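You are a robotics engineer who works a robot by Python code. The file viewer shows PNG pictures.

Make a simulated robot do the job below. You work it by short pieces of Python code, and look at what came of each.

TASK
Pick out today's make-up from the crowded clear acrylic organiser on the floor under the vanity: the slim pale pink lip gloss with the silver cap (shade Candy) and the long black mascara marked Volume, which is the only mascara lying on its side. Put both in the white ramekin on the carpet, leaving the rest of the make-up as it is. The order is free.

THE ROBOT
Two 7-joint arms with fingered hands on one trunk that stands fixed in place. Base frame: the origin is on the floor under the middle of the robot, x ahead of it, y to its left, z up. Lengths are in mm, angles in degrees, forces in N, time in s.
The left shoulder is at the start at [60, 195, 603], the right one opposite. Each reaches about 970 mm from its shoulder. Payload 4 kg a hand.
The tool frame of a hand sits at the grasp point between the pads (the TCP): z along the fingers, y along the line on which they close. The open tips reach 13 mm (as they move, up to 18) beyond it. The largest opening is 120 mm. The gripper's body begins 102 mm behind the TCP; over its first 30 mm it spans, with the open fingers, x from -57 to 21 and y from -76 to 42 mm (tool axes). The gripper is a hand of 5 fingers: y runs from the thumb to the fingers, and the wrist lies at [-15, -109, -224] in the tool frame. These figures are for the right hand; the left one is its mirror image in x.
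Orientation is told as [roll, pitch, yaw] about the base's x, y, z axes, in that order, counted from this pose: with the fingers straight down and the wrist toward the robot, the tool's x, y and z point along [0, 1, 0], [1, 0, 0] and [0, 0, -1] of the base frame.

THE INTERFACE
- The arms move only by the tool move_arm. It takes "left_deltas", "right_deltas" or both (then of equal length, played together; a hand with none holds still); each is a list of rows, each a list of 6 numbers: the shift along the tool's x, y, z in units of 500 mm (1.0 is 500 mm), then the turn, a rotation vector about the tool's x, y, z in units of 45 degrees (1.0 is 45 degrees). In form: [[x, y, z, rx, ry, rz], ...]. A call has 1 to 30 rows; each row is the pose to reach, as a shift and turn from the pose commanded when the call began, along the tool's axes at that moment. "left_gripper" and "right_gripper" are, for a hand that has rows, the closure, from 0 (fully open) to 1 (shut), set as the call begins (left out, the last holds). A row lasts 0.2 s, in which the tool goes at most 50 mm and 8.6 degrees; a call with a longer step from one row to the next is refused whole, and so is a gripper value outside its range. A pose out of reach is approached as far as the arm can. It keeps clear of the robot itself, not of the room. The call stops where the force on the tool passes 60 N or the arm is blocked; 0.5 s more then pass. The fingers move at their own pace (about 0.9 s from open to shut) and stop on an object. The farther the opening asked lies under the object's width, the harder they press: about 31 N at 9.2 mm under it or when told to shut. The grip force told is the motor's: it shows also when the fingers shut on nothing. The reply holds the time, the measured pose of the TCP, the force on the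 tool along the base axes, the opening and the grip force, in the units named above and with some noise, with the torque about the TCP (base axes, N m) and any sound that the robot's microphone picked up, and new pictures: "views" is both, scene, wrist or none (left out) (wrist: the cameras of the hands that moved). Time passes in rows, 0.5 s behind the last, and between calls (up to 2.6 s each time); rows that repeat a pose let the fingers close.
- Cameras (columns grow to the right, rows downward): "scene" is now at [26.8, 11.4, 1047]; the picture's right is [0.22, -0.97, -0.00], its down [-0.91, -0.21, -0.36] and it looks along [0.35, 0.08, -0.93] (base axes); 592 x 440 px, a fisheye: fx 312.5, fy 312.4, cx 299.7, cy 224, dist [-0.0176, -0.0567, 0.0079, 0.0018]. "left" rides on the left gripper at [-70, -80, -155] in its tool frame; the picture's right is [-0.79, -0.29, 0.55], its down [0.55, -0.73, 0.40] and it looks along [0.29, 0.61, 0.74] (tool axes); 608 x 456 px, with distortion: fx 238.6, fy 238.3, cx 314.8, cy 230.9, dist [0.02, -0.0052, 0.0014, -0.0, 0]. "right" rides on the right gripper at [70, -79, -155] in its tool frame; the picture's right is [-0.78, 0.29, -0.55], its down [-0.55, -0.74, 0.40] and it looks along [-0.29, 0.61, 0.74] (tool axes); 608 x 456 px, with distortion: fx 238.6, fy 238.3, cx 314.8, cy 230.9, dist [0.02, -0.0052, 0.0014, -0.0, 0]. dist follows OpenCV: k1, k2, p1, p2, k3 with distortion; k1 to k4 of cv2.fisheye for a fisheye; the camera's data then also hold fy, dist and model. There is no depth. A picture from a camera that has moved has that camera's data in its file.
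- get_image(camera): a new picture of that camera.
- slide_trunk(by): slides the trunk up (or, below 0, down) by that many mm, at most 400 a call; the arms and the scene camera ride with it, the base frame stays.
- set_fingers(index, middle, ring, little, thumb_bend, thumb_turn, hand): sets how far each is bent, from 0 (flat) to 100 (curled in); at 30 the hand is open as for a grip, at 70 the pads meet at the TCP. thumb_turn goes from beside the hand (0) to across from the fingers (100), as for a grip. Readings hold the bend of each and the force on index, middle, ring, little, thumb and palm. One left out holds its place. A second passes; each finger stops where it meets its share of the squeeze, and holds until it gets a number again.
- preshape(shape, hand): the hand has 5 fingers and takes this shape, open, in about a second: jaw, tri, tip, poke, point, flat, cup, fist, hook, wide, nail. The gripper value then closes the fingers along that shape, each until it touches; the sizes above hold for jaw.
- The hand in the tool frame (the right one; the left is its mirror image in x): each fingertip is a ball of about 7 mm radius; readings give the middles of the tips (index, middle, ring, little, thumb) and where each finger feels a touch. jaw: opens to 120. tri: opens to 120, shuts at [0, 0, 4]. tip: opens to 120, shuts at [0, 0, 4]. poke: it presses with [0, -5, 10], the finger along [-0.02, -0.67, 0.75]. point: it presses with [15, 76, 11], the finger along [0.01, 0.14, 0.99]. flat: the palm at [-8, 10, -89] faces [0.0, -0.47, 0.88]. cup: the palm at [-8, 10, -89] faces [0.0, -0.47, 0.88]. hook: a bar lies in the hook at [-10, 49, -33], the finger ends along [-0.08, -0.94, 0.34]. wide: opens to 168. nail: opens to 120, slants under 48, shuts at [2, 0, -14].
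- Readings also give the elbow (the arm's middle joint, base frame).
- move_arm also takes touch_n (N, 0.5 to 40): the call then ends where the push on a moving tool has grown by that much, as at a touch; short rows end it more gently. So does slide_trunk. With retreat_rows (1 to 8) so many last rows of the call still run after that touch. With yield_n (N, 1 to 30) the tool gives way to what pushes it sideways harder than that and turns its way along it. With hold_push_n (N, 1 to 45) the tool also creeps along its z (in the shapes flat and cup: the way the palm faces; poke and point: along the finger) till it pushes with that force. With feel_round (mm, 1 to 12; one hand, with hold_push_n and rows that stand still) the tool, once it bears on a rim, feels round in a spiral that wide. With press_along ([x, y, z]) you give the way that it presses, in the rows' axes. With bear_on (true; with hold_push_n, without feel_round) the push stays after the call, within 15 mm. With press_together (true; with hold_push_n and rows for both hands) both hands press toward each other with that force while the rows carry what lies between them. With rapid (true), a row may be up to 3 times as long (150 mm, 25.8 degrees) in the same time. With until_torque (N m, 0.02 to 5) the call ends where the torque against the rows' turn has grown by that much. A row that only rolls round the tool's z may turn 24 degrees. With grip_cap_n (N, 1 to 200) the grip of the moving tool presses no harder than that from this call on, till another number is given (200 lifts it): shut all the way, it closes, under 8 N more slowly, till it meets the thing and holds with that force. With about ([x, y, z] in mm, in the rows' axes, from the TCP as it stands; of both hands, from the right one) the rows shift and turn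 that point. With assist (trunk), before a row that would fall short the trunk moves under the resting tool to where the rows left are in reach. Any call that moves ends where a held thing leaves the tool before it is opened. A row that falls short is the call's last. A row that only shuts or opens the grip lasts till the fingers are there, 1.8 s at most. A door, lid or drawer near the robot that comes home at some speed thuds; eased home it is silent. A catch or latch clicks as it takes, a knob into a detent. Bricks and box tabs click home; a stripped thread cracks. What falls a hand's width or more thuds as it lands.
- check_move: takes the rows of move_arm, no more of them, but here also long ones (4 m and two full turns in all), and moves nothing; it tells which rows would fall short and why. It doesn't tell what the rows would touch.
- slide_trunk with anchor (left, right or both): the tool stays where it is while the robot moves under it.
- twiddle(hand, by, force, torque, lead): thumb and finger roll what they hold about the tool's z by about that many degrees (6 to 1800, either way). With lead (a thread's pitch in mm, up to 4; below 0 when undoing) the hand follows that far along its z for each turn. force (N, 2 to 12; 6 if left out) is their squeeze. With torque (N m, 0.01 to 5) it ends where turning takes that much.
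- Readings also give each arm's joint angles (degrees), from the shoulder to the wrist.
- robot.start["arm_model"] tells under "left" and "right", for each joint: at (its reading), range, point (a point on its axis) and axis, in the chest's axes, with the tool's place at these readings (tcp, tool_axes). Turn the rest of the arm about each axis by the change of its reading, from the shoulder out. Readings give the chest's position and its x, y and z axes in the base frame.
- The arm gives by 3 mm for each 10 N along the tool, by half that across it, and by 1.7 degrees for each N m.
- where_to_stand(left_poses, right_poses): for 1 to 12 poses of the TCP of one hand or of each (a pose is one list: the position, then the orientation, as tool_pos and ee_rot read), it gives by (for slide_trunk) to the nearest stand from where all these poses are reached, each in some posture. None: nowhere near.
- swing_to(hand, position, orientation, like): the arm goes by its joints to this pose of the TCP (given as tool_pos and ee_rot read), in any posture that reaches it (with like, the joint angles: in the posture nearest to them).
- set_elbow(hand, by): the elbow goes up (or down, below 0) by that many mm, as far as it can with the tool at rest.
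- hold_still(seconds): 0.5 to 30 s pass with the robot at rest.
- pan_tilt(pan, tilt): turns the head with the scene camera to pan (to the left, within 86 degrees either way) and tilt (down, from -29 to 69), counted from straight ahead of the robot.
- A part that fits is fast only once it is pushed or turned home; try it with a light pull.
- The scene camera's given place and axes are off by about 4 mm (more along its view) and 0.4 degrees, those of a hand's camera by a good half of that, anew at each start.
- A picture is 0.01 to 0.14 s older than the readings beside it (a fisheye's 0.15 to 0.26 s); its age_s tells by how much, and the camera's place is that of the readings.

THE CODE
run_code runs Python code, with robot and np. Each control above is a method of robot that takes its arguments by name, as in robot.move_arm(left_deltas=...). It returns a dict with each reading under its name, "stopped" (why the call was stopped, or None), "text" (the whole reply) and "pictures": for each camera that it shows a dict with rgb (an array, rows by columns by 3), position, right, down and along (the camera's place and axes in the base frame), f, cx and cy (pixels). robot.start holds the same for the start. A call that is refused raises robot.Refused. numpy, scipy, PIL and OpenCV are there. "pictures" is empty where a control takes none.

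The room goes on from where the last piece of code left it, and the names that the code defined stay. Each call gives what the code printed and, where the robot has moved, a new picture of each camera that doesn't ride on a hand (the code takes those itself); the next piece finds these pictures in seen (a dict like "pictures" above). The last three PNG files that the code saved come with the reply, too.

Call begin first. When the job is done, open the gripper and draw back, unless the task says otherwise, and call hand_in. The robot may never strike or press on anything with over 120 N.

Request:
begin()

```text
The code runs in /workdir/runs/start0.
t: 0.0
left_tool_pos: [481.9, 78.0, 290.3]
left_ee_rot: [0.0, 0.1, 0.0]
left_force: [-0.4, 0.6, 0.0]
left_moment: [0.01, 0.02, 0.01]
left_grip_width: 119.7
left_grasp_force: 0.0
left_shape: jaw
left_bend: [30.0, 30.0, 30.0, 30.0, 30.0, 97.0]
left_finger forces: [0.0, 0.1, 0.0, 0.1, 0.0, 0.1]
left_fingertips: [[-6.6, 66.7, 5.4], [11.3, 67.6, 5.0], [27.9, 68.5, -0.5], [42.8, 69.0, -18.7], [-0.3, -66.7, 1.3]]
left_joint angles: [-50.9, 52.9, -29.7, 130.3, 30.6, -24.4, -0.9]
left_elbow: [265.0, 51.5, 854.2]
right_tool_pos: [526.6, -390.5, 330.7]
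right_ee_rot: [0.1, -0.1, 0.0]
right_force: [-0.3, 0.5, 1.0]
right_moment: [0.01, 0.01, -0.02]
right_grip_width: 119.8
right_grasp_force: 0.0
right_shape: jaw
right_bend: [30.0, 30.0, 30.0, 30.0, 30.0, 97.0]
right_finger forces: [0.1, 0.1, 0.0, 0.0, 0.1, 0.0]
right_fingertips: [[5.6, 67.3, 4.7], [-10.7, 66.9, 5.0], [-27.7, 67.1, 0.0], [-42.7, 68.6, -18.5], [0.2, -67.0, 1.8]]
right_joint angles: [23.7, 26.2, -3.6, 111.0, 63.2, 3.2, -95.2]
right_elbow: [227.8, -370.2, 856.3]
trunk travel left (down, up): [-25.0, 565.0]
chest position: [0.9, 0.4, 603.2]
chest axes: [[1.0, -0.0002, -0.0018], [0.0002, 1.0, 0.0012], [0.0018, -0.0012, 1.0]]
head pan, tilt: [13.0, 68.8]
at 0 s; pictures: scene
```

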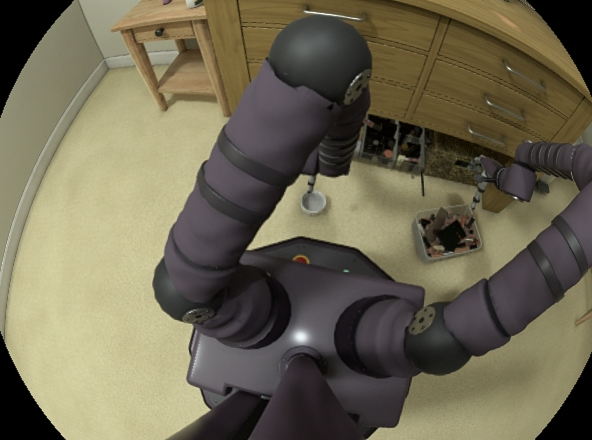

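```python
from PIL import Image
import json
print({k:(v if k not in('pictures',) else None) for k,v in robot.start.items() if k not in ('text',)})
def save(p,name,s=2,crop=None):
    im=Image.fromarray(p['rgb'])
    if crop: im=im.crop(crop)
    im=im.resize((int(im.width*s),int(im.height*s)),Image.LANCZOS)
    im.save(name)
P={}
for c in ['scene','left','right']:
    r=robot.get_image(camera=c)
    p=r['pictures'][c]; P[c]=p
    print(c,{k:v for k,v in p.items() if k!='rgb'})
    save(p,c+'.png')
```

```text
{'stopped': None, 't': 0.0, 'left_tool_pos': [481.9, 78.0, 290.3], 'left_ee_rot': [0.0, 0.1, 0.0], 'left_force': [-0.4, 0.6, 0.0], 'left_moment': [0.01, 0.02, 0.01], 'left_grip_width': 119.7, 'left_grasp_force': 0.0, 'left_shape': 'jaw', 'left_bend': [30.0, 30.0, 30.0, 30.0, 30.0, 97.0], 'left_finger forces': [0.0, 0.1, 0.0, 0.1, 0.0, 0.1], 'left_fingertips': [[-6.6, 66.7, 5.4], [11.3, 67.6, 5.0], [27.9, 68.5, -0.5], [42.8, 69.0, -18.7], [-0.3, -66.7, 1.3]], 'left_joint angles': [-50.9, 52.9, -29.7, 130.3, 30.6, -24.4, -0.9], 'left_elbow': [265.0, 51.5, 854.2], 'right_tool_pos': [526.6, -390.5, 330.7], 'right_ee_rot': [0.1, -0.1, 0.0], 'right_force': [-0.3, 0.5, 1.0], 'right_moment': [0.01, 0.01, -0.02], 'right_grip_width': 119.8, 'right_grasp_force': 0.0, 'right_shape': 'jaw', 'right_bend': [30.0, 30.0, 30.0, 30.0, 30.0, 97.0], 'right_finger forces': [0.1, 0.1, 0.0, 0.0, 0.1, 0.0], 'right_fingertips': [[5.6, 67.3, 4.7], [-10.7, 66.9, 5.0], [-27.7, 67.1, 0.0], [-42.7, 68.6, -18.5], [0.2, -67.0, 1.8]], 'right_joint angles': [23.7, 26.2, -3.6, 111.0, 63.2, 3.2, -95.2], 'right_elbow': [227.8, -370.2, 856.3], 'trunk travel left (down, up)': [-25.0, 565.0], 'chest position': [0.9, 0.4, 603.2], 'chest axes': [[1.0, -0.0002, -0.0018], [0.0002, 1.0, 0.0012], [0.0018, -0.0012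, 1.0]], 'head pan, tilt': [13.0, 68.8], 'pictures': None, 'arm_model': {'left': {'at': [-50.91, 52.92, -29.66, 130.3, 30.6, -24.37, -0.88], 'range': [[-129.0, 129.0], [-84.0, 118.0], [-147.0, 147.0], [2.0, 147.0], [-164.0, 164.0], [-115.0, 115.0], [-172.0, 172.0]], 'point': [[59.2, 138.2, -155.9], [58.9, 195.3, 0.2], [111.9, 155.8, 82.6], [262.6, 51.3, 251.7], [319.5, 31.7, 148.7], [372.0, 94.7, -86.5], [414.2, 94.6, -142.3]], 'axis': [[-0.0017, 0.344, 0.939], [0.7765, 0.5921, -0.2155], [-0.5017, 0.374, -0.7801], [0.4861, 0.8678, 0.1034], [-0.2213, 0.0077, 0.9752], [-0.012, 0.9999, -0.0107], [-0.6038, 0.0013, 0.7971]], 'slides': [False, False, False, False, False, False, False], 'tcp': [481.1, 79.4, -309.9], 'tool_axes': [[0.0002, 1.0, -0.0014], [1.0, -0.0002, 0.0025], [0.0025, -0.0014, -1.0]]}, 'right': {'at': [23.72, 26.18, -3.59, 110.97, 63.2, 3.18, -95.2], 'range': [[-129.0, 129.0], [-84.0, 118.0], [-147.0, 147.0], [2.0, 147.0], [-164.0, 164.0], [-115.0, 115.0], [-172.0, 172.0]], 'point': [[59.2, -137.1, -155.6], [58.9, -193.9, 0.6], [101.5, -244.0, 83.4], [230.7, -369.9, 255.7], [323.4, -396.2, 185.4], [416.0, -403.9, -45.7], [458.3, -404.0, -101.5]], 'axis': [[0.0017, 0.3418, -0.9398], [0.4017, 0.8604, 0.3136], [0.4025, -0.4735, 0.7835], [0.4524, 0.8469, 0.2794], [0.5991, -0.0565, -0.7987], [0.7936, -0.0901, 0.6017], [0.6041, -0.0013, -0.797]], 'slides': [False, False, False, False, False, False, False], 'tcp': [525.2, -389.3, -269.1], 'tool_axes': [[0.0003, 1.0, -0.0014], [1.0, -0.0003, 0.0028], [0.0028, -0.0014, -1.0]]}}}
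scene {'position': array([  26.8,   11.4, 1047. ]), 'right': array([ 0.2245, -0.9745, -0.0016]), 'down': array([-0.9089, -0.2088, -0.361 ]), 'along': array([ 0.3515,  0.0824, -0.9326]), 'f': 312.5, 'cx': 299.7, 'cy': 224.0, 'fy': 312.4, 'dist': array([-0.0176, -0.0567,  0.0079,  0.0018]), 'model': 'fisheye', 'age_s': 0.225}
left {'position': array([401. ,   7.6, 447.3]), 'right': array([-0.2915, -0.7847, -0.547 ]), 'down': array([-0.7357,  0.5495, -0.396 ]), 'along': array([ 0.6114,  0.287 , -0.7374]), 'f': 238.6, 'cx': 314.8, 'cy': 230.9, 'fy': 238.3, 'dist': array([ 0.02  , -0.0052,  0.0014, -0.    ,  0.    ]), 'model': 'radial', 'age_s': 0.038}
right {'position': array([ 446.6, -321. ,  487.2]), 'right': array([ 0.289 , -0.786 ,  0.5465]), 'down': array([-0.7358, -0.5475, -0.3985]), 'along': array([ 0.6123, -0.2869, -0.7366]), 'f': 238.6, 'cx': 314.8, 'cy': 230.9, 'fy': 238.3, 'dist': array([ 0.02  , -0.0052,  0.0014, -0.    ,  0.    ]), 'model': 'radial', 'age_s': 0.032}
at 0 s; pictures: scene.png, left.png, right.png
```

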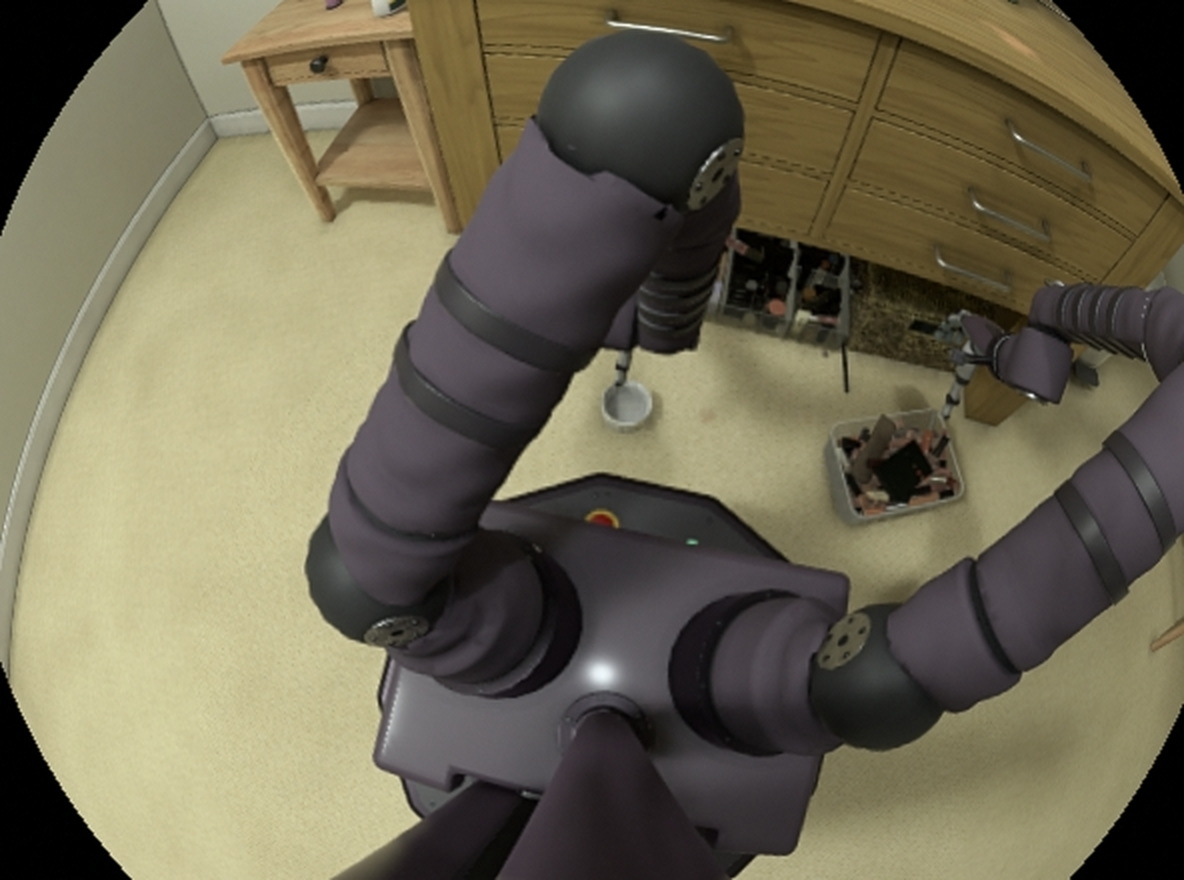

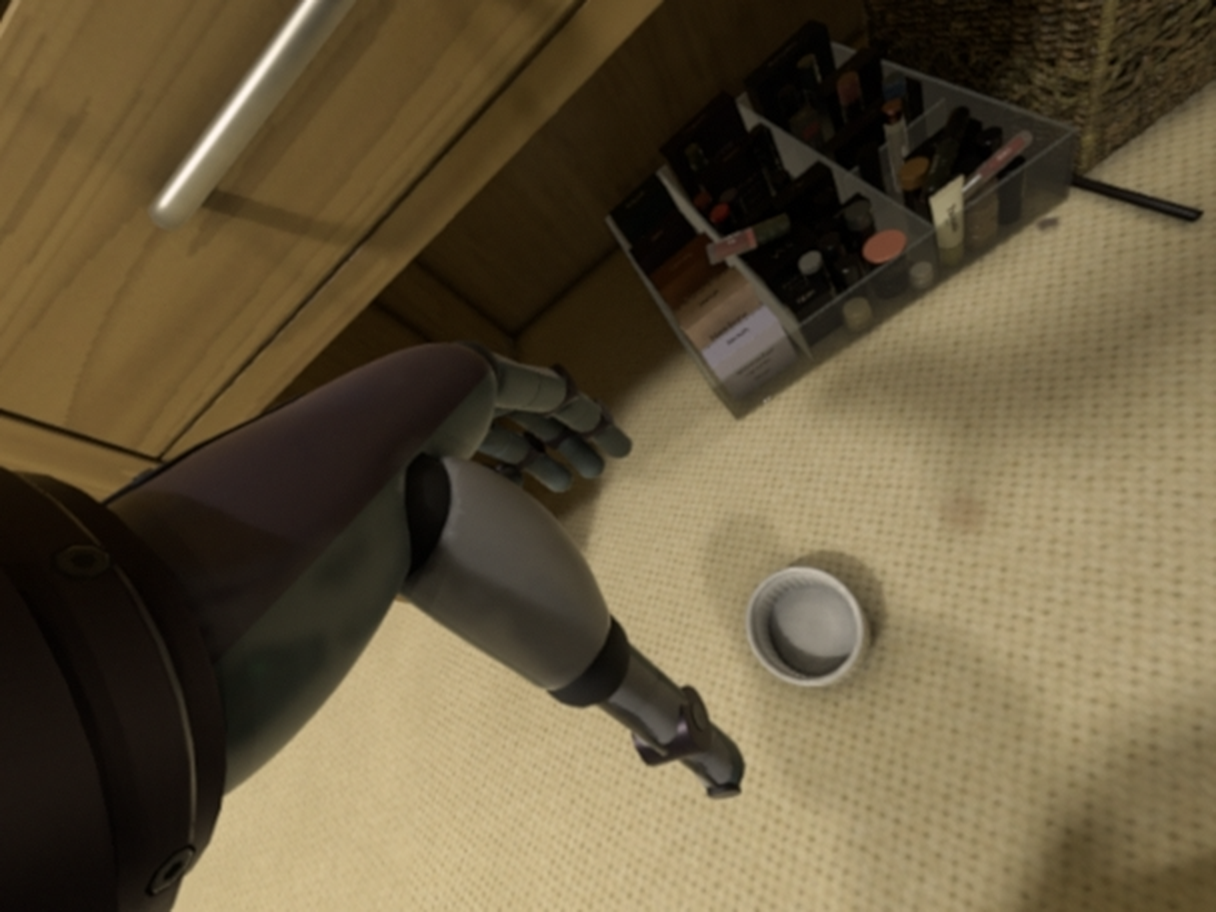

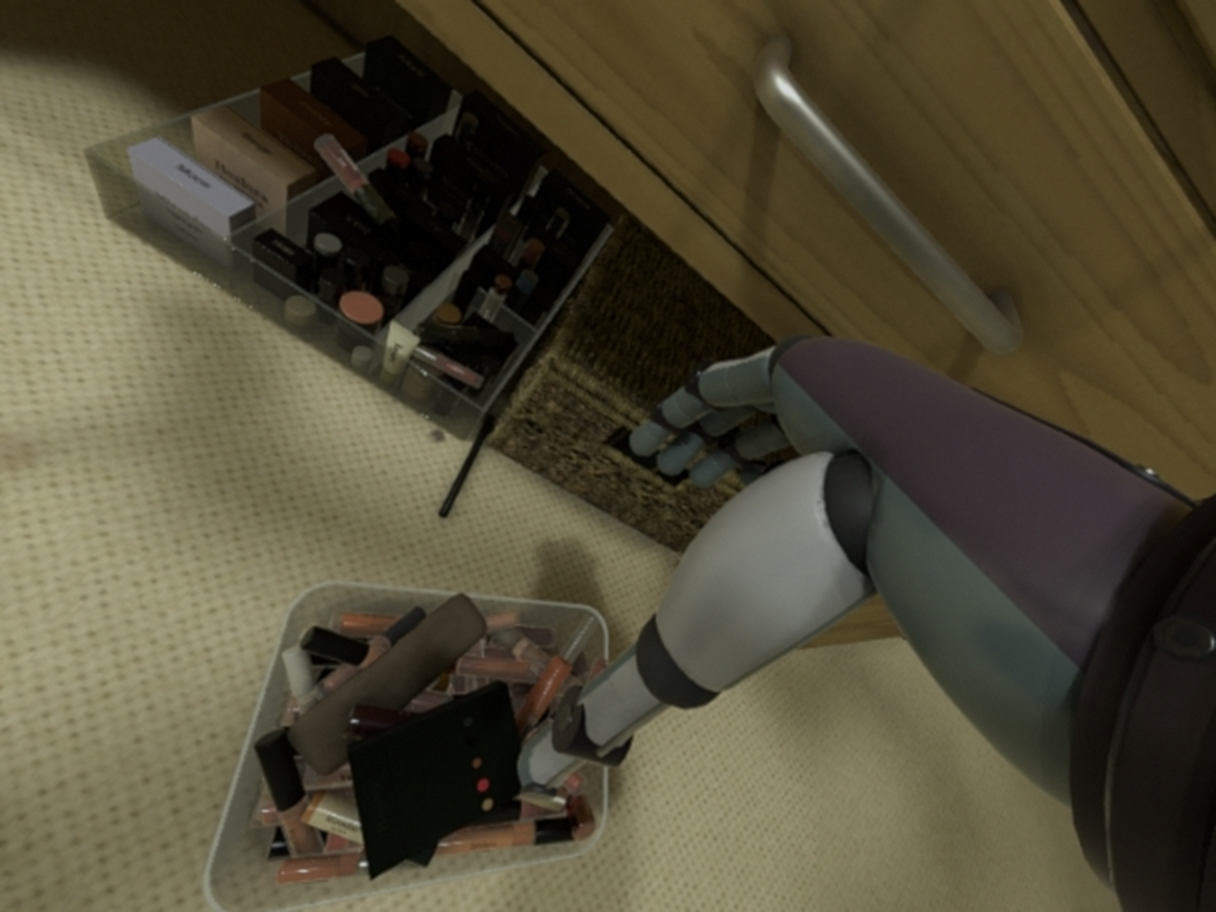

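```python
import cv2
from scipy.spatial.transform import Rotation as Rot
np.set_printoptions(precision=1,suppress=True,linewidth=150)
def KD(p):
    return np.array([[p['f'],0,p['cx']],[0,p.get('fy',p['f']),p['cy']],[0,0,1.]]), np.array(p['dist'],float)
def RC(p): return np.array([p['right'],p['down'],p['along']],float)
def ray(p,u,v):
    K,D=KD(p); pt=np.array([[[u,v]]],float)
    if p['model']=='fisheye': n=cv2.fisheye.undistortPoints(pt,K,D)[0,0]
    else: n=cv2.undistortPoints(pt,K,D)[0,0]
    d=RC(p).T@np.array([n[0],n[1],1.]); return np.array(p['position'],float),d/np.linalg.norm(d)
def proj(p,X):
    X=np.atleast_2d(np.array(X,float)); K,D=KD(p)
    Xc=(X-p['position'])@RC(p).T
    if p['model']=='fisheye': uv=cv2.fisheye.projectPoints(Xc[None],np.zeros(3),np.zeros(3),K,D)[0][0]
    else: uv=cv2.projectPoints(Xc,np.zeros(3),np.zeros(3),K,D)[0][:,0]
    return uv
def onz(p,u,v,z):
    o,d=ray(p,u,v); return o+d*(z-o[2])/d[2]
def tri(obs):
    A=np.zeros((3,3));b=np.zeros(3);rs=[]
    for p,u,v in obs:
        o,d=ray(p,u,v);M=np.eye(3)-np.outer(d,d);A+=M;b+=M@o;rs.append((o,M))
    X=np.linalg.solve(A,b)
    return X,[round(float(np.linalg.norm(M@(X-o))),1) for o,M in rs]
def zoom(p,name,crop,s=6,gamma=0.6,grid=True):
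    x0,y0,x1,y1=crop
    a=p['rgb'][y0:y1,x0:x1].astype(float)/255
    a=(a**gamma*255).astype(np.uint8)
    a=cv2.resize(a,None,fx=s,fy=s,interpolation=cv2.INTER_CUBIC)
    if grid:
        st=10 if s>=5 else 20
        for x in range((x0//st+1)*st,x1,st):
            X=int((x-x0+.5)*s); cv2.line(a,(X,0),(X,8),(255,255,0),1); cv2.putText(a,str(x),(X-12,20),0,0.38,(255,255,0),1)
        for y in range((y0//st+1)*st,y1,st):
            Y=int((y-y0+.5)*s); cv2.line(a,(0,Y),(8,Y),(255,255,0),1); cv2.putText(a,str(y),(10,Y+4),0,0.38,(255,255,0),1)
    Image.fromarray(a).save(name); return a
zoom(P['left'],'a.png',(380,0,560,160),6)
zoom(P['right'],'b.png',(140,70,320,230),6)
L,R_=P['left'],P['right']
print('gloss tip',tri([(L,514,68),(R_,240,191)]))
print('pink lid',tri([(L,442,123),(R_,180,153)]))
print('other gloss tip',tri([(L,355,127),(R_,161,70)]))
print('box FR top',tri([(L,538,65),(R_,242,205)]))
print('box FL bottom',tri([(L,369,208),(R_,54,108)]))
print('ramekin',onz(L,403,313,45))
```

```text
gloss tip (array([ 765.7, -296.3,   65.7]), [3.4, 3.4])
pink lid (array([ 767.7, -165.6,   56.9]), [3.0, 3.0])
other gloss tip (array([893.5, -38.5,  85.1]), [3.6, 3.6])
box FR top (array([ 740.9, -315.6,   63.4]), [2.9, 2.9])
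box FL bottom (array([735.3,  38.3,   4.1]), [2.3, 2.3])
ramekin [495.6  77.5  45. ]
at 0 s; pictures: a.png, b.png
```

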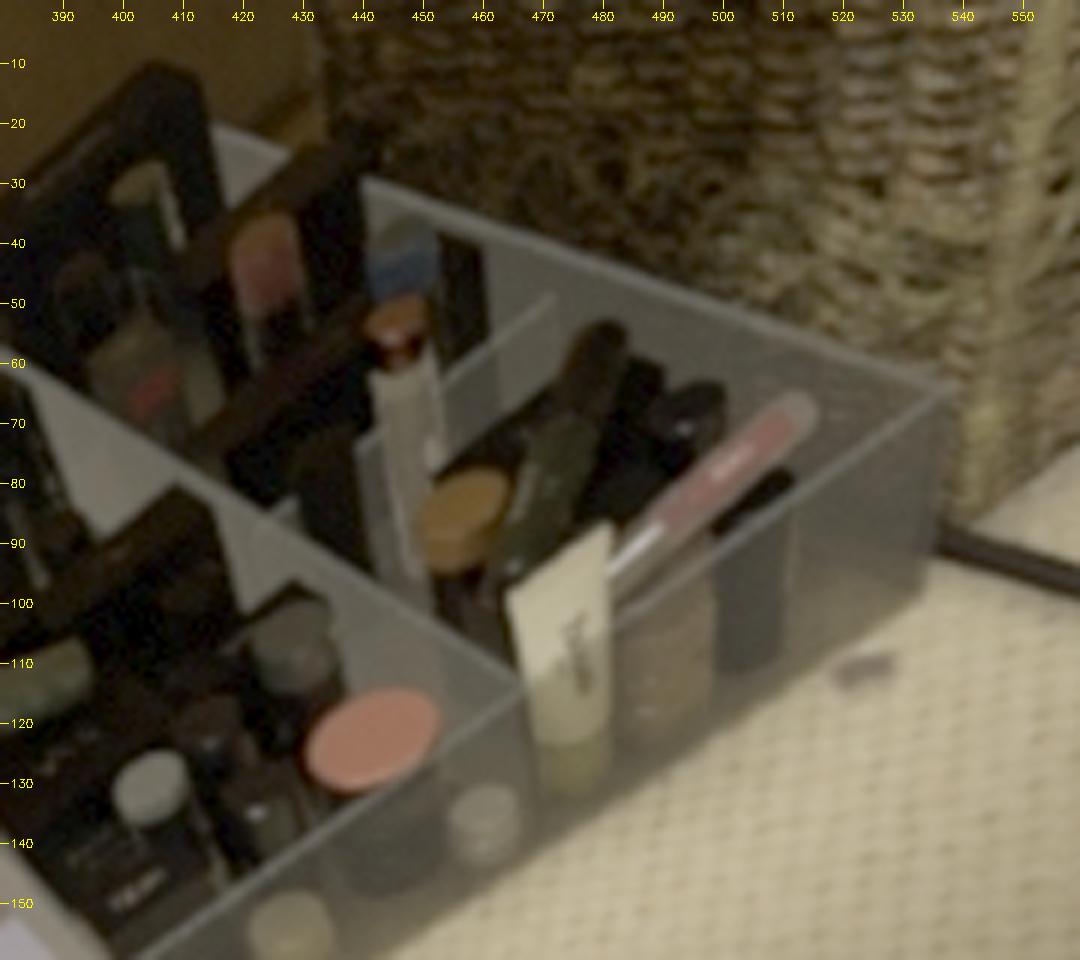

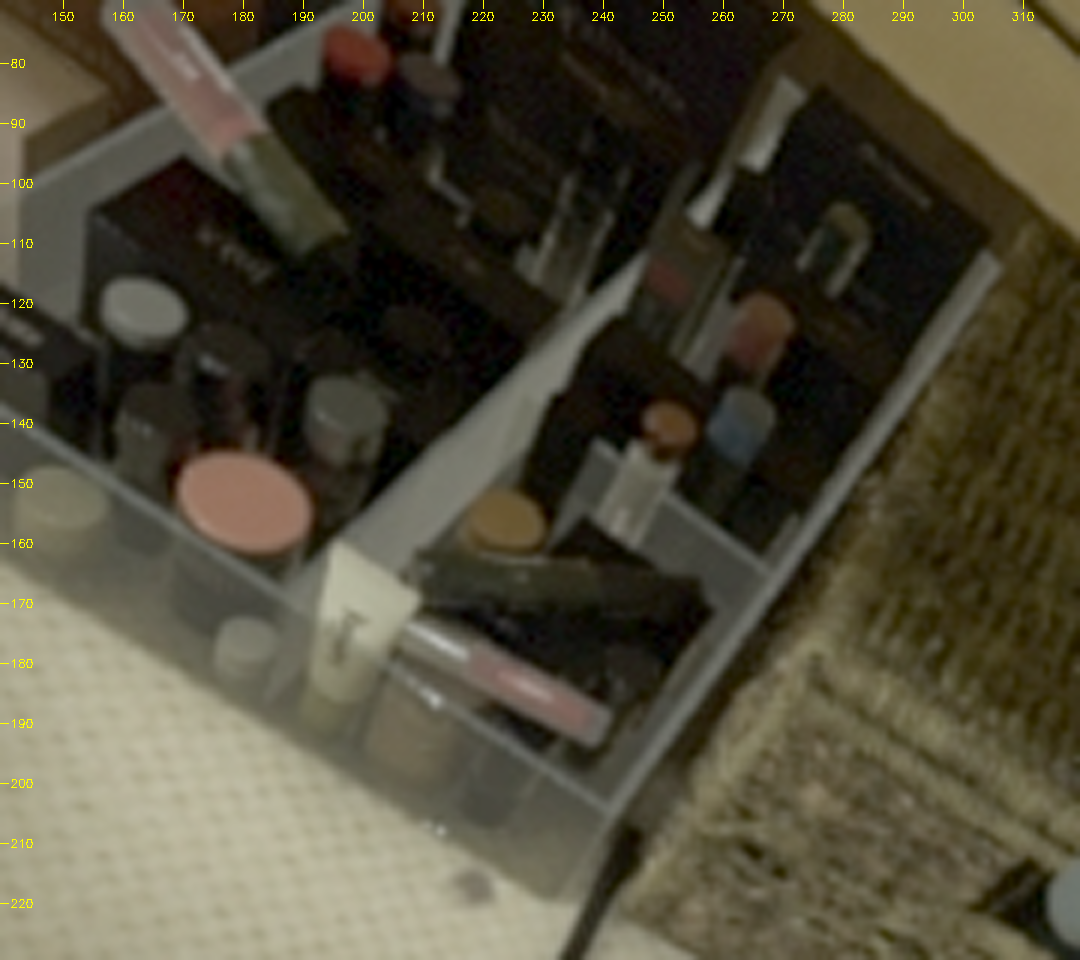

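```python
def plane(p,a,b):
    o,d1=ray(p,*a);_,d2=ray(p,*b);n=np.cross(d1,d2);n/=np.linalg.norm(n);return o,n
def hit(p,uv,pl):
    o,d=ray(p,*uv);o2,n=pl;return o+d*((o2-o)@n)/(d@n)
# edge lines assumed horizontal: direction
for p,a,b in [(L,(330,0),(193,145)),(R_,(200,0),(387,172))]:
    o,n=plane(p,a,b); d=np.cross(n,[0,0,1]); d/=np.linalg.norm(d); print(o,np.round(n*1000),np.round(d*1000))
zoom(P['scene'],'a.png',(300,0,592,280),4,0.8)
zoom(P['left'],'b.png',(0,0,400,280),3,0.7)
zoom(P['right'],'c.png',(160,0,608,340),3,0.7)
```

```text
[401.    7.6 447.3] [291.  12. 957.] [  41. -999.    0.]
[ 446.6 -321.   487.2] [-468.   15. -884.] [ 32. 999.  -0.]
at 0 s; pictures: a.png, b.png, c.png
```

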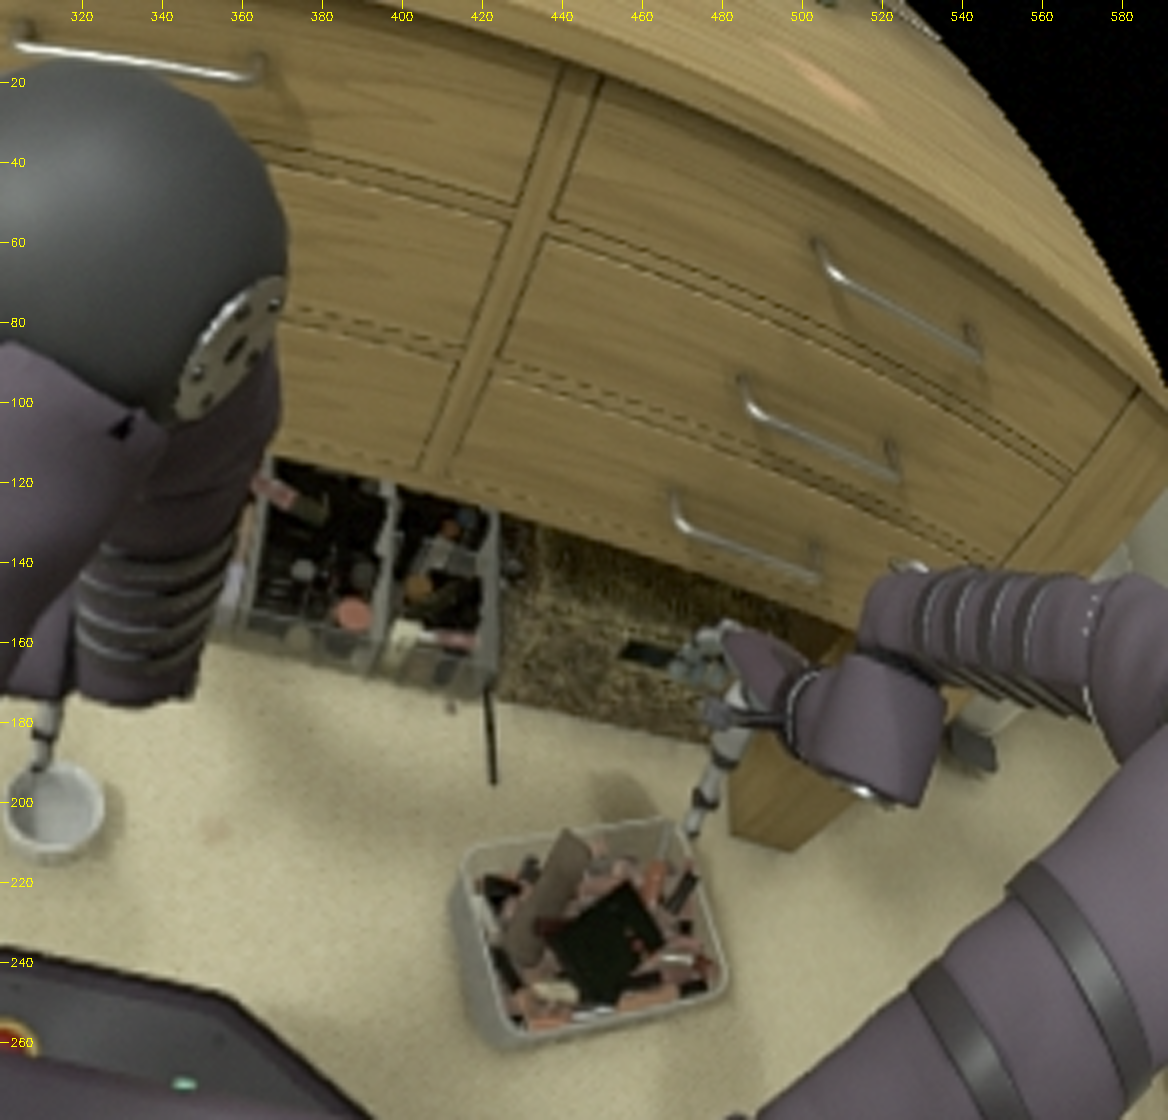

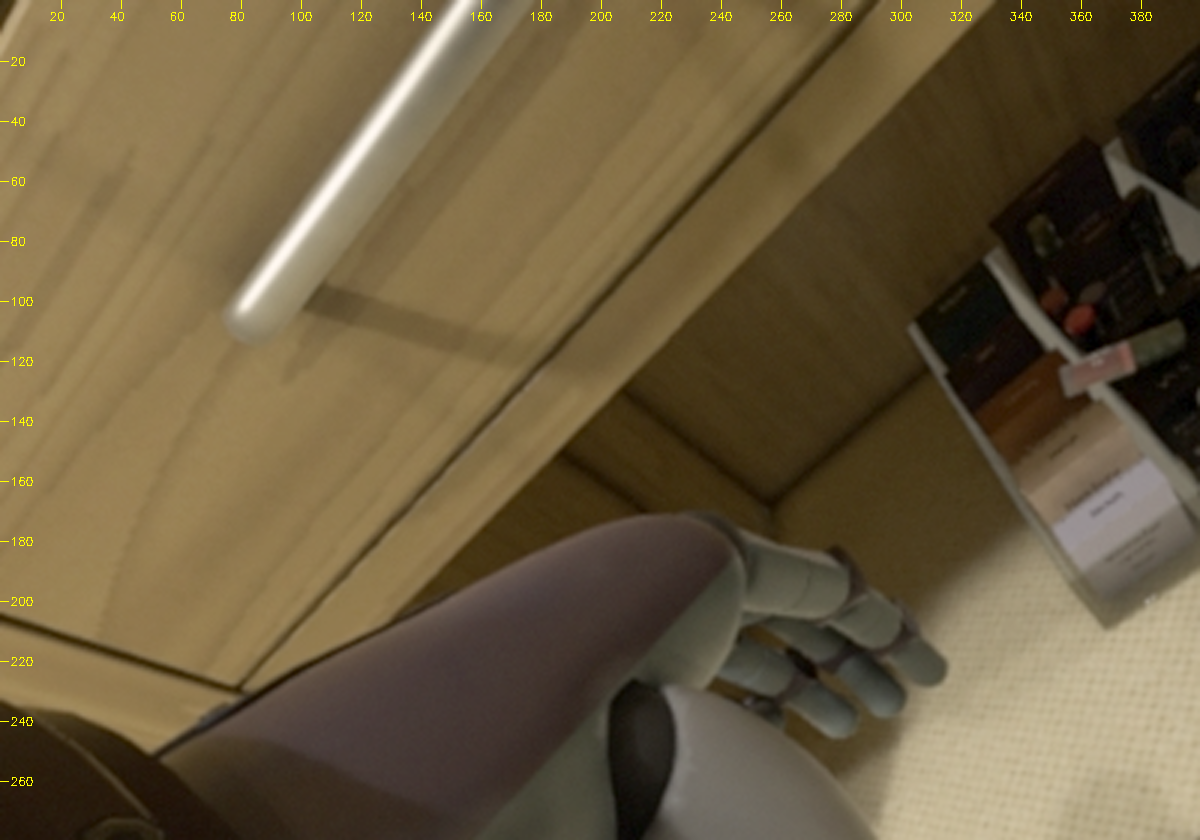

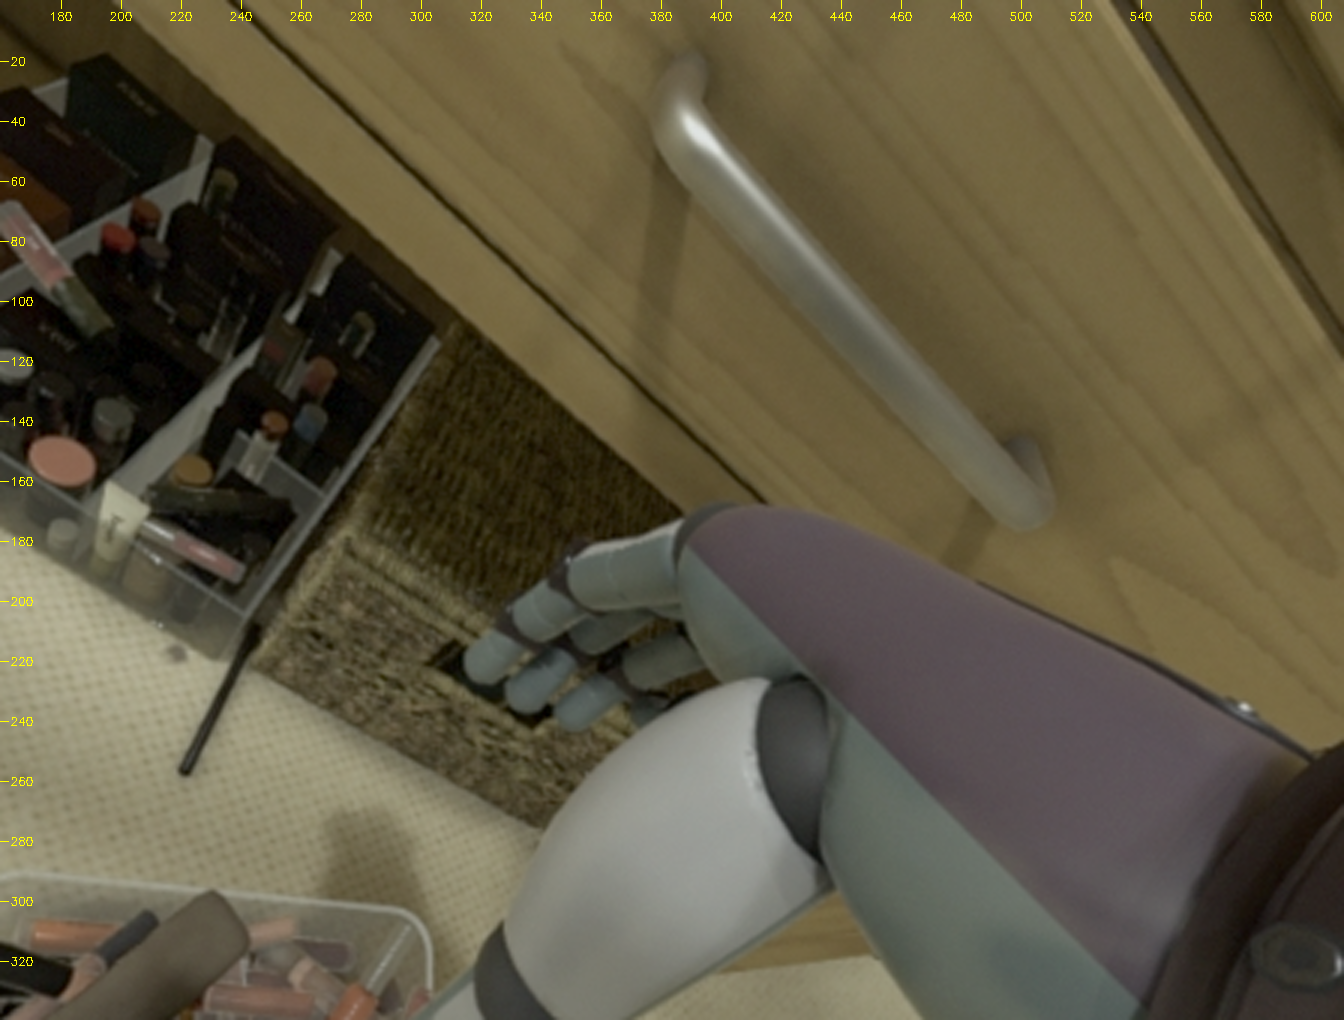

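```python
S=P['scene']
print('handle R root1',tri([(S,468,124),(R_,390,22)]))
print('handle R root2',tri([(S,503,137),(R_,500,149)]))
print('handle R bar1',tri([(S,469,130),(R_,388,42)]))
print('leg foot',onz(S,482,208,0),onz(S,497,212,0))
pl=plane(S,(368,113.5),(500,152))
print(pl)
for p,uv in [(L,(330,0)),(L,(193,145)),(R_,(210,9)),(R_,(387,172))]: print(hit(p,uv,pl))
print('basket', tri([(S,434,157),(R_,276,180)]))
print('tub corners',tri([(S,416,214),(R_,155,297)]),tri([(S,469,205),(R_,298,306)]))
print('base front',onz(S,301,237,200),onz(S,301,237,300))
```

```text
handle R root1 (array([ 650. , -329.5,  453.8]), [0.1, 0.1])
handle R root2 (array([ 653.1, -456.6,  452.8]), [1.4, 1.4])
handle R bar1 (array([ 632.3, -334. ,  449.3]), [1.0, 1.0])
leg foot [ 664.7 -631.     0. ] [ 666.8 -715.5    0. ]
(array([  26.8,   11.4, 1047. ]), array([-0.7, -0. , -0.7]))
[663.6 -50.9 368.1]
[664.5 133.3 365.5]
[ 655.  -221.1  378.6]
[ 664.5 -417.2  370.2]
basket (array([ 731.5, -332.9,  176.1]), [14.4, 14.4])
tub corners (array([ 518.7, -293.6,   85.1]), [1.0, 1.0]) (array([ 594.7, -494.7,  112.9]), [5.9, 5.9])
base front [308.   73.7 200. ] [274.8  66.3 300. ]
at 0 s; pictures: none, as the robot has not moved
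```

```python
R0=np.array([[0,1,0],[1,0,0],[0,0,-1.]]).T
def RPY(r,p,y): return Rot.from_euler('xyz',[r,p,y],degrees=True).as_matrix()@R0
def toRPY(R): return Rot.from_matrix(R@R0.T).as_euler('xyz',degrees=True)
ST=dict(robot.start)
def upd(r):
    for k,v in r.items():
        if k not in('pictures',): ST[k]=v
    return r
def pose(h): return np.array(ST[h+'_tool_pos'],float),RPY(*ST[h+'_ee_rot'])
def rows_to(h,pos,R,step=25,astep=5,start=None,n=None):
    p0,Rc=pose(h) if start is None else start
    d=Rc.T@(np.array(pos,float)-p0); rv=Rot.from_matrix(Rc.T@R).as_rotvec(degrees=True)
    if n is None: n=max(1,int(np.ceil(max(np.linalg.norm(d)/step,np.linalg.norm(rv)/astep))))
    return [list(np.r_[d*(i/n)/500,rv*(i/n)/45]) for i in range(1,n+1)]
def wrist(h):
    p,R=pose(h); return p+R@np.array([-15 if h=='right' else 15,-109,-224.])
def edgeclear(h):
    w=wrist(h); e=np.array(ST[h+'_elbow'],float); best=1e9
    for t in np.linspace(0,1,40):
        q=w+(e-w)*t
        dx=max(658-q[0],0); dz=max(368-q[2],0); best=min(best,np.hypot(dx,dz))
    return best
def show(h,r=None):
    print(h,'pos',ST[h+'_tool_pos'],'rot',ST[h+'_ee_rot'],'F',ST[h+'_force'],'w',ST[h+'_grip_width'],'gf',ST[h+'_grasp_force'],'stop',ST.get('stopped'))
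    print('   wrist',wrist(h),'elbow',ST[h+'_elbow'],'clear',round(edgeclear(h)),'q',ST[h+'_joint angles'],'chest',ST['chest position'])
def goto(h,pos,R,step=25,astep=5,grip=None,check=True,**kw):
    rows=rows_to(h,pos,R,step,astep)
    assert len(rows)<=30,len(rows)
    a={h+'_deltas':rows}
    if grip is not None: a[h+'_gripper']=grip
    r=upd(robot.move_arm(**a,**kw)); show(h); return r
def chk(h,pos,R):
    r=robot.check_move(**{h+'_deltas':rows_to(h,pos,R,40,8)}); print(r['text'])
def pic(c):
    r=robot.get_image(camera=c); return r['pictures'][c]
chk('right',[600,-280,250],RPY(0,-15,0))
print(robot.where_to_stand(right_poses=[[770,-250,70,0,-20,0],[820,-250,75,0,-25,0],[495,78,90,0,0,30]])['text'])
r=upd(robot.preshape(shape='tip',hand='right')); print(r['text'])
save(pic('right'),'a.png')
```

```text
every row is in reach
right fingertips at the last pose, as now bent (base frame): [[665.0, -273.0, 263.0], [665.0, -290.0, 263.0], [665.0, -307.0, 268.0], [661.0, -322.0, 286.0], [535.0, -279.0, 231.0]]
by: 0.0
t: 0.9
left_tool_pos: [482.2, 77.7, 290.7]
left_ee_rot: [0.0, 0.1, 0.0]
left_force: [1.0, 0.2, 0.2]
left_moment: [-0.03, 0.04, -0.03]
left_grip_width: 119.7
left_grasp_force: 0.0
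left_shape: jaw
left_bend: [30.0, 30.0, 30.0, 30.0, 30.0, 97.0]
left_finger forces: [0.0, 0.1, 0.0, 0.1, 0.0, 0.0]
left_fingertips: [[-6.6, 66.7, 5.4], [11.3, 67.6, 5.0], [27.9, 68.5, -0.5], [42.8, 69.0, -18.7], [-0.3, -66.7, 1.3]]
left_joint angles: [-51.1, 53.0, -29.8, 130.2, 30.7, -24.1, -0.9]
left_elbow: [265.0, 51.5, 854.2]
right_tool_pos: [526.2, -390.4, 330.6]
right_ee_rot: [0.1, 0.0, -0.1]
right_force: [-0.5, 0.6, 0.1]
right_moment: [0.0, 0.02, 0.0]
right_grip_width: 120.0
right_grasp_force: 0.0
right_shape: tip
right_bend: [30.0, 92.0, 92.0, 92.0, 30.0, 97.0]
right_finger forces: [0.0, 0.1, 0.1, 0.0, 0.0, 0.0]
right_fingertips: [[0.0, 67.5, 4.3], [-7.6, -6.7, -54.4], [-24.0, -10.4, -60.6], [-37.3, -11.7, -66.8], [0.0, -67.0, 0.6]]
right_joint angles: [23.6, 26.2, -3.8, 111.0, 63.1, 3.2, -95.1]
right_elbow: [227.8, -370.2, 856.3]
trunk travel left (down, up): [-25.0, 565.0]
chest position: [0.8, 0.4, 603.2]
chest axes: [[1.0, 0.0, -0.0018], [0.0, 1.0, 0.0012], [0.0018, -0.0012, 1.0]]
head pan, tilt: [13.0, 68.8]
at 1 s; pictures: scene, a.png
```

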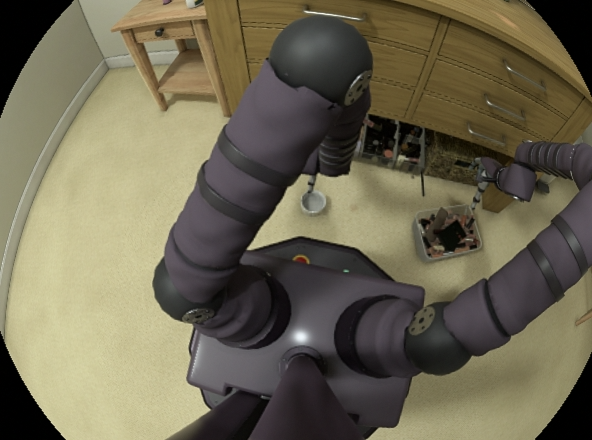

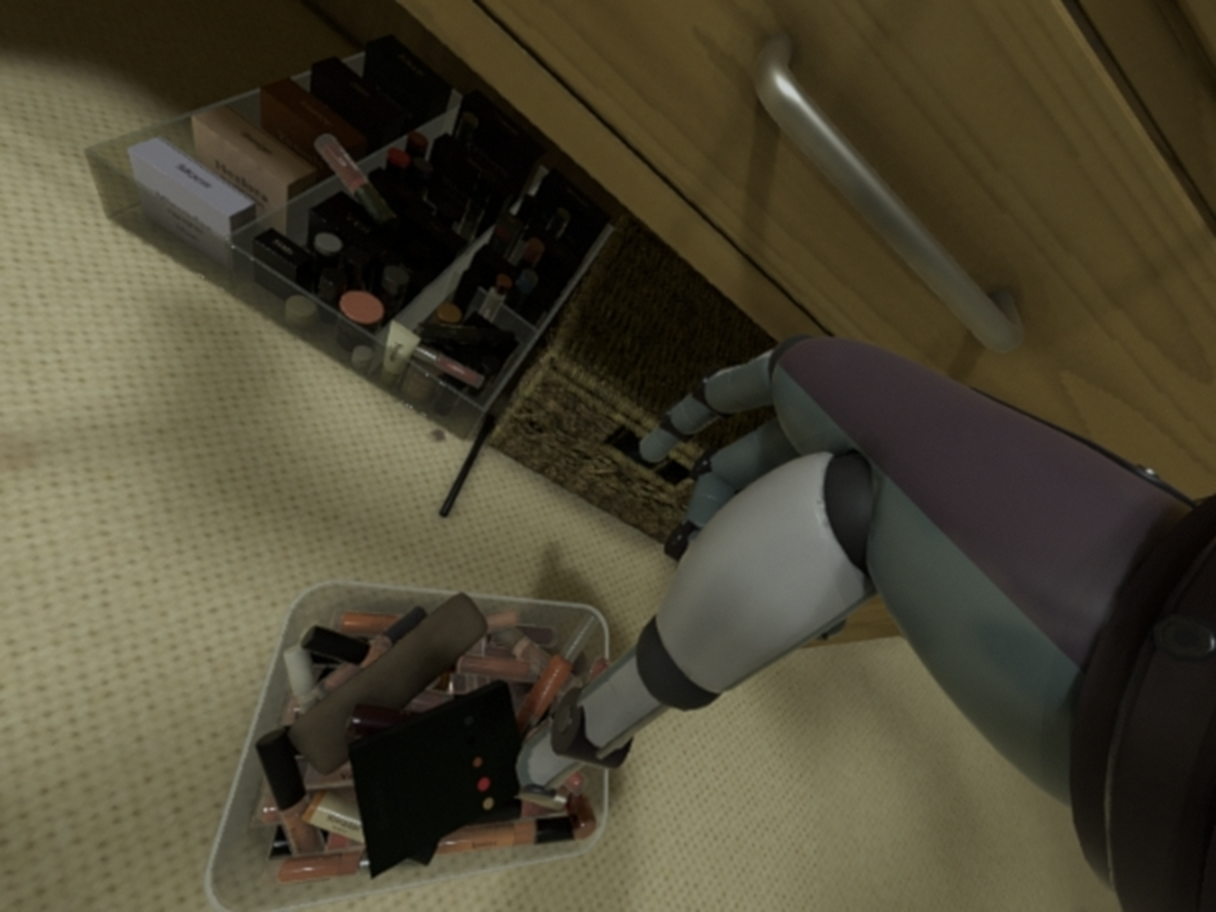

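```python
r=goto('right',[540,-270,220],RPY(0,-10,0),grip=0.7)
print(ST['right_fingertips'])
r=goto('right',[640,-260,160],RPY(0,-15,0))
V=[pic('right')]
save(V[-1],'a.png')
```

```text
right pos [540.0, -270.0, 221.8] rot [0.2, -10.2, 0.2] F [0.5, 0.7, -0.1] w 34.4 gf 0.1 stop None
   wrist [ 393.1 -286.3  422.9] elbow [237.2, -493.0, 671.5] clear 265 q [60.3, 57.3, 48.4, 122.3, 24.5, -42.8, -82.4] chest [1.3, -1.5, 600.8]
[[-0.5, 23.9, 4.1], [-8.5, -8.0, -56.4], [-24.2, -9.9, -66.3], [-37.4, -9.6, -73.1], [0.3, -24.5, 3.5]]
right pos [638.7, -260.8, 159.0] rot [-0.2, -14.6, -0.4] F [-1.0, 0.2, -0.1] w 36.5 gf 0.1 stop None
   wrist [ 476.6 -273.9  348.3] elbow [291.6, -459.2, 593.2] clear 182 q [52.1, 72.2, 45.0, 101.6, 17.1, -39.9, -83.3] chest [0.6, -1.1, 602.7]
at 5 s; pictures: scene, a.png
```

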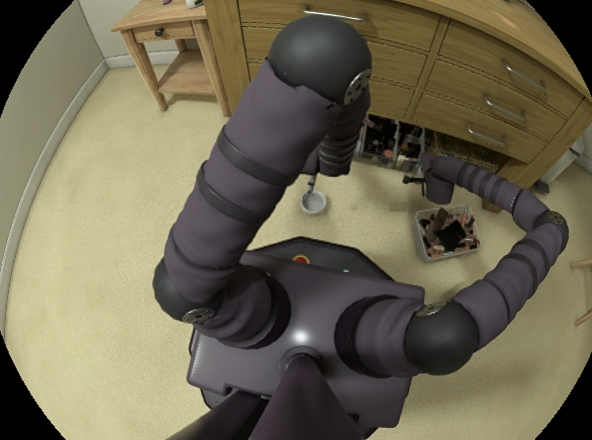

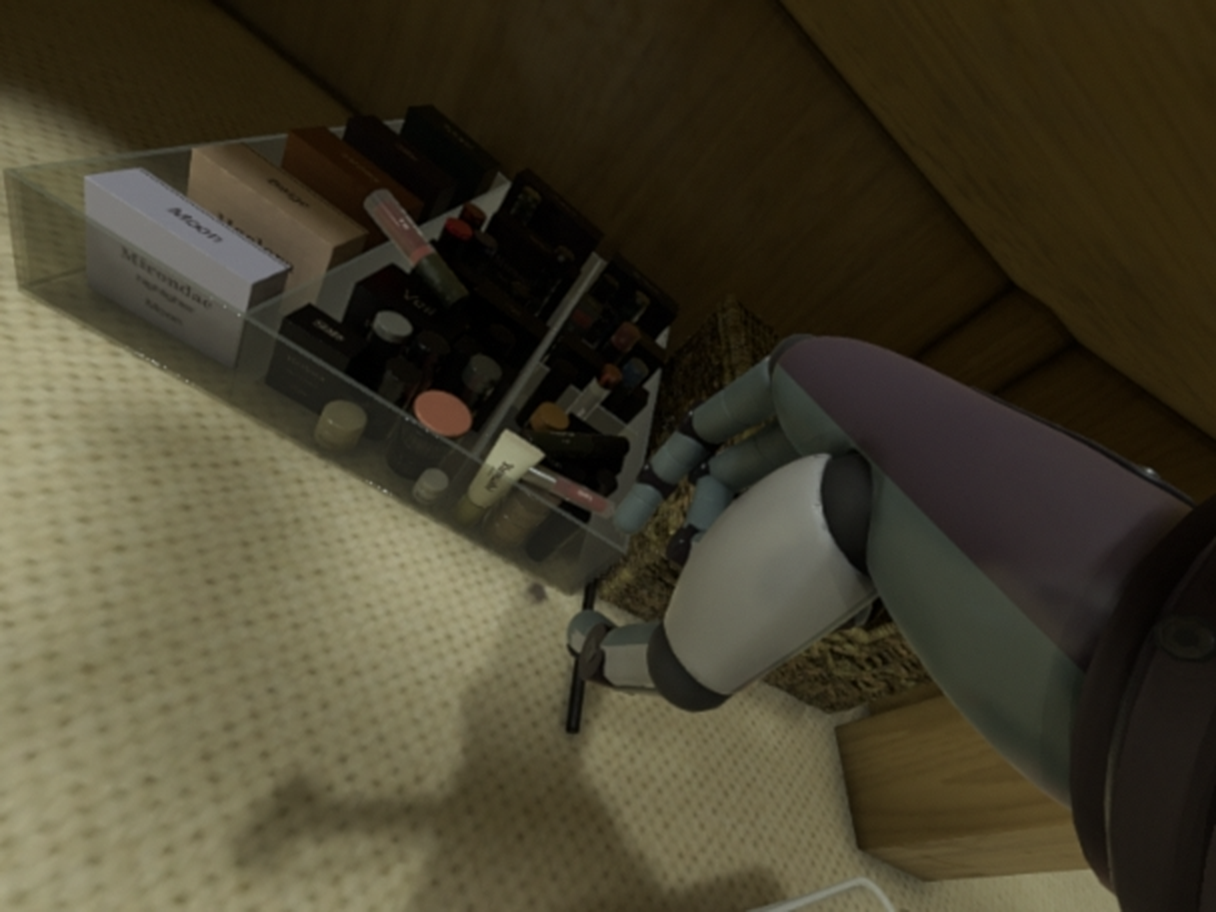

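```python
print('basket far top corner',tri([(V[0],366,149),(R_,311,108)]))
r=upd(robot.slide_trunk(by=-25,anchor='both')); show('right'); show('left')
def avgpic(c,n=6):
    ps=[pic(c) for i in range(n)]
    p=dict(ps[-1]); p['rgbf']=np.mean([q['rgb'].astype(float) for q in ps],0); p['rgb']=np.round(p['rgbf']).astype(np.uint8)
    for k in('position','right','down','along'): p[k]=np.mean([q[k] for q in ps],0)
    return p
chk('right',[740,-250,160],RPY(0,-25,0))
r=goto('right',[740,-250,160],RPY(0,-25,0),step=15)
V.append(avgpic('right'))
save(V[-1],'a.png')
u,v=proj(V[-1],[790,-250,70])[0].astype(int)
zoom(V[-1],'b.png',(u-80,v-70,u+80,v+70),7,0.55);
```

```text
basket far top corner (array([1011.1, -317.6,  177.2]), [0.9, 0.9])
right pos [638.1, -259.6, 159.9] rot [-0.2, -14.7, -0.4] F [0.5, 0.5, 0.1] w 36.5 gf 0.0 stop None
   wrist [ 475.7 -272.7  349. ] elbow [290.2, -465.3, 589.4] clear 183 q [52.2, 69.3, 46.2, 103.6, 20.2, -40.1, -84.3] chest [1.2, -1.8, 580.2]
left pos [481.5, 78.1, 290.7] rot [0.0, 0.1, 0.0] F [0.1, -0.4, 0.6] w 119.7 gf 0.0 stop None
   wrist [372.9  93.1 514.9] elbow [239.9, 53.4, 847.2] clear 285 q [-54.8, 50.0, -33.1, 131.1, 32.0, -20.7, -2.3] chest [1.2, -1.8, 580.2]
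every row is in reach
right fingertips at the last pose, as now bent (base frame): [[765.0, -250.0, 165.0], [711.0, -259.0, 207.0], [704.0, -274.0, 214.0], [701.0, -287.0, 221.0], [719.0, -250.0, 144.0]]
right pos [739.9, -249.2, 160.5] rot [0.1, -24.9, 0.1] F [-1.1, -0.9, -0.4] w 36.5 gf 0.0 stop None
   wrist [ 546.8 -264.9  317.8] elbow [315.7, -437.4, 537.6] clear 122 q [47.8, 78.5, 49.9, 88.7, 8.3, -36.6, -81.9] chest [0.9, -1.3, 575.9]
at 8 s; pictures: scene, a.png, b.png
```

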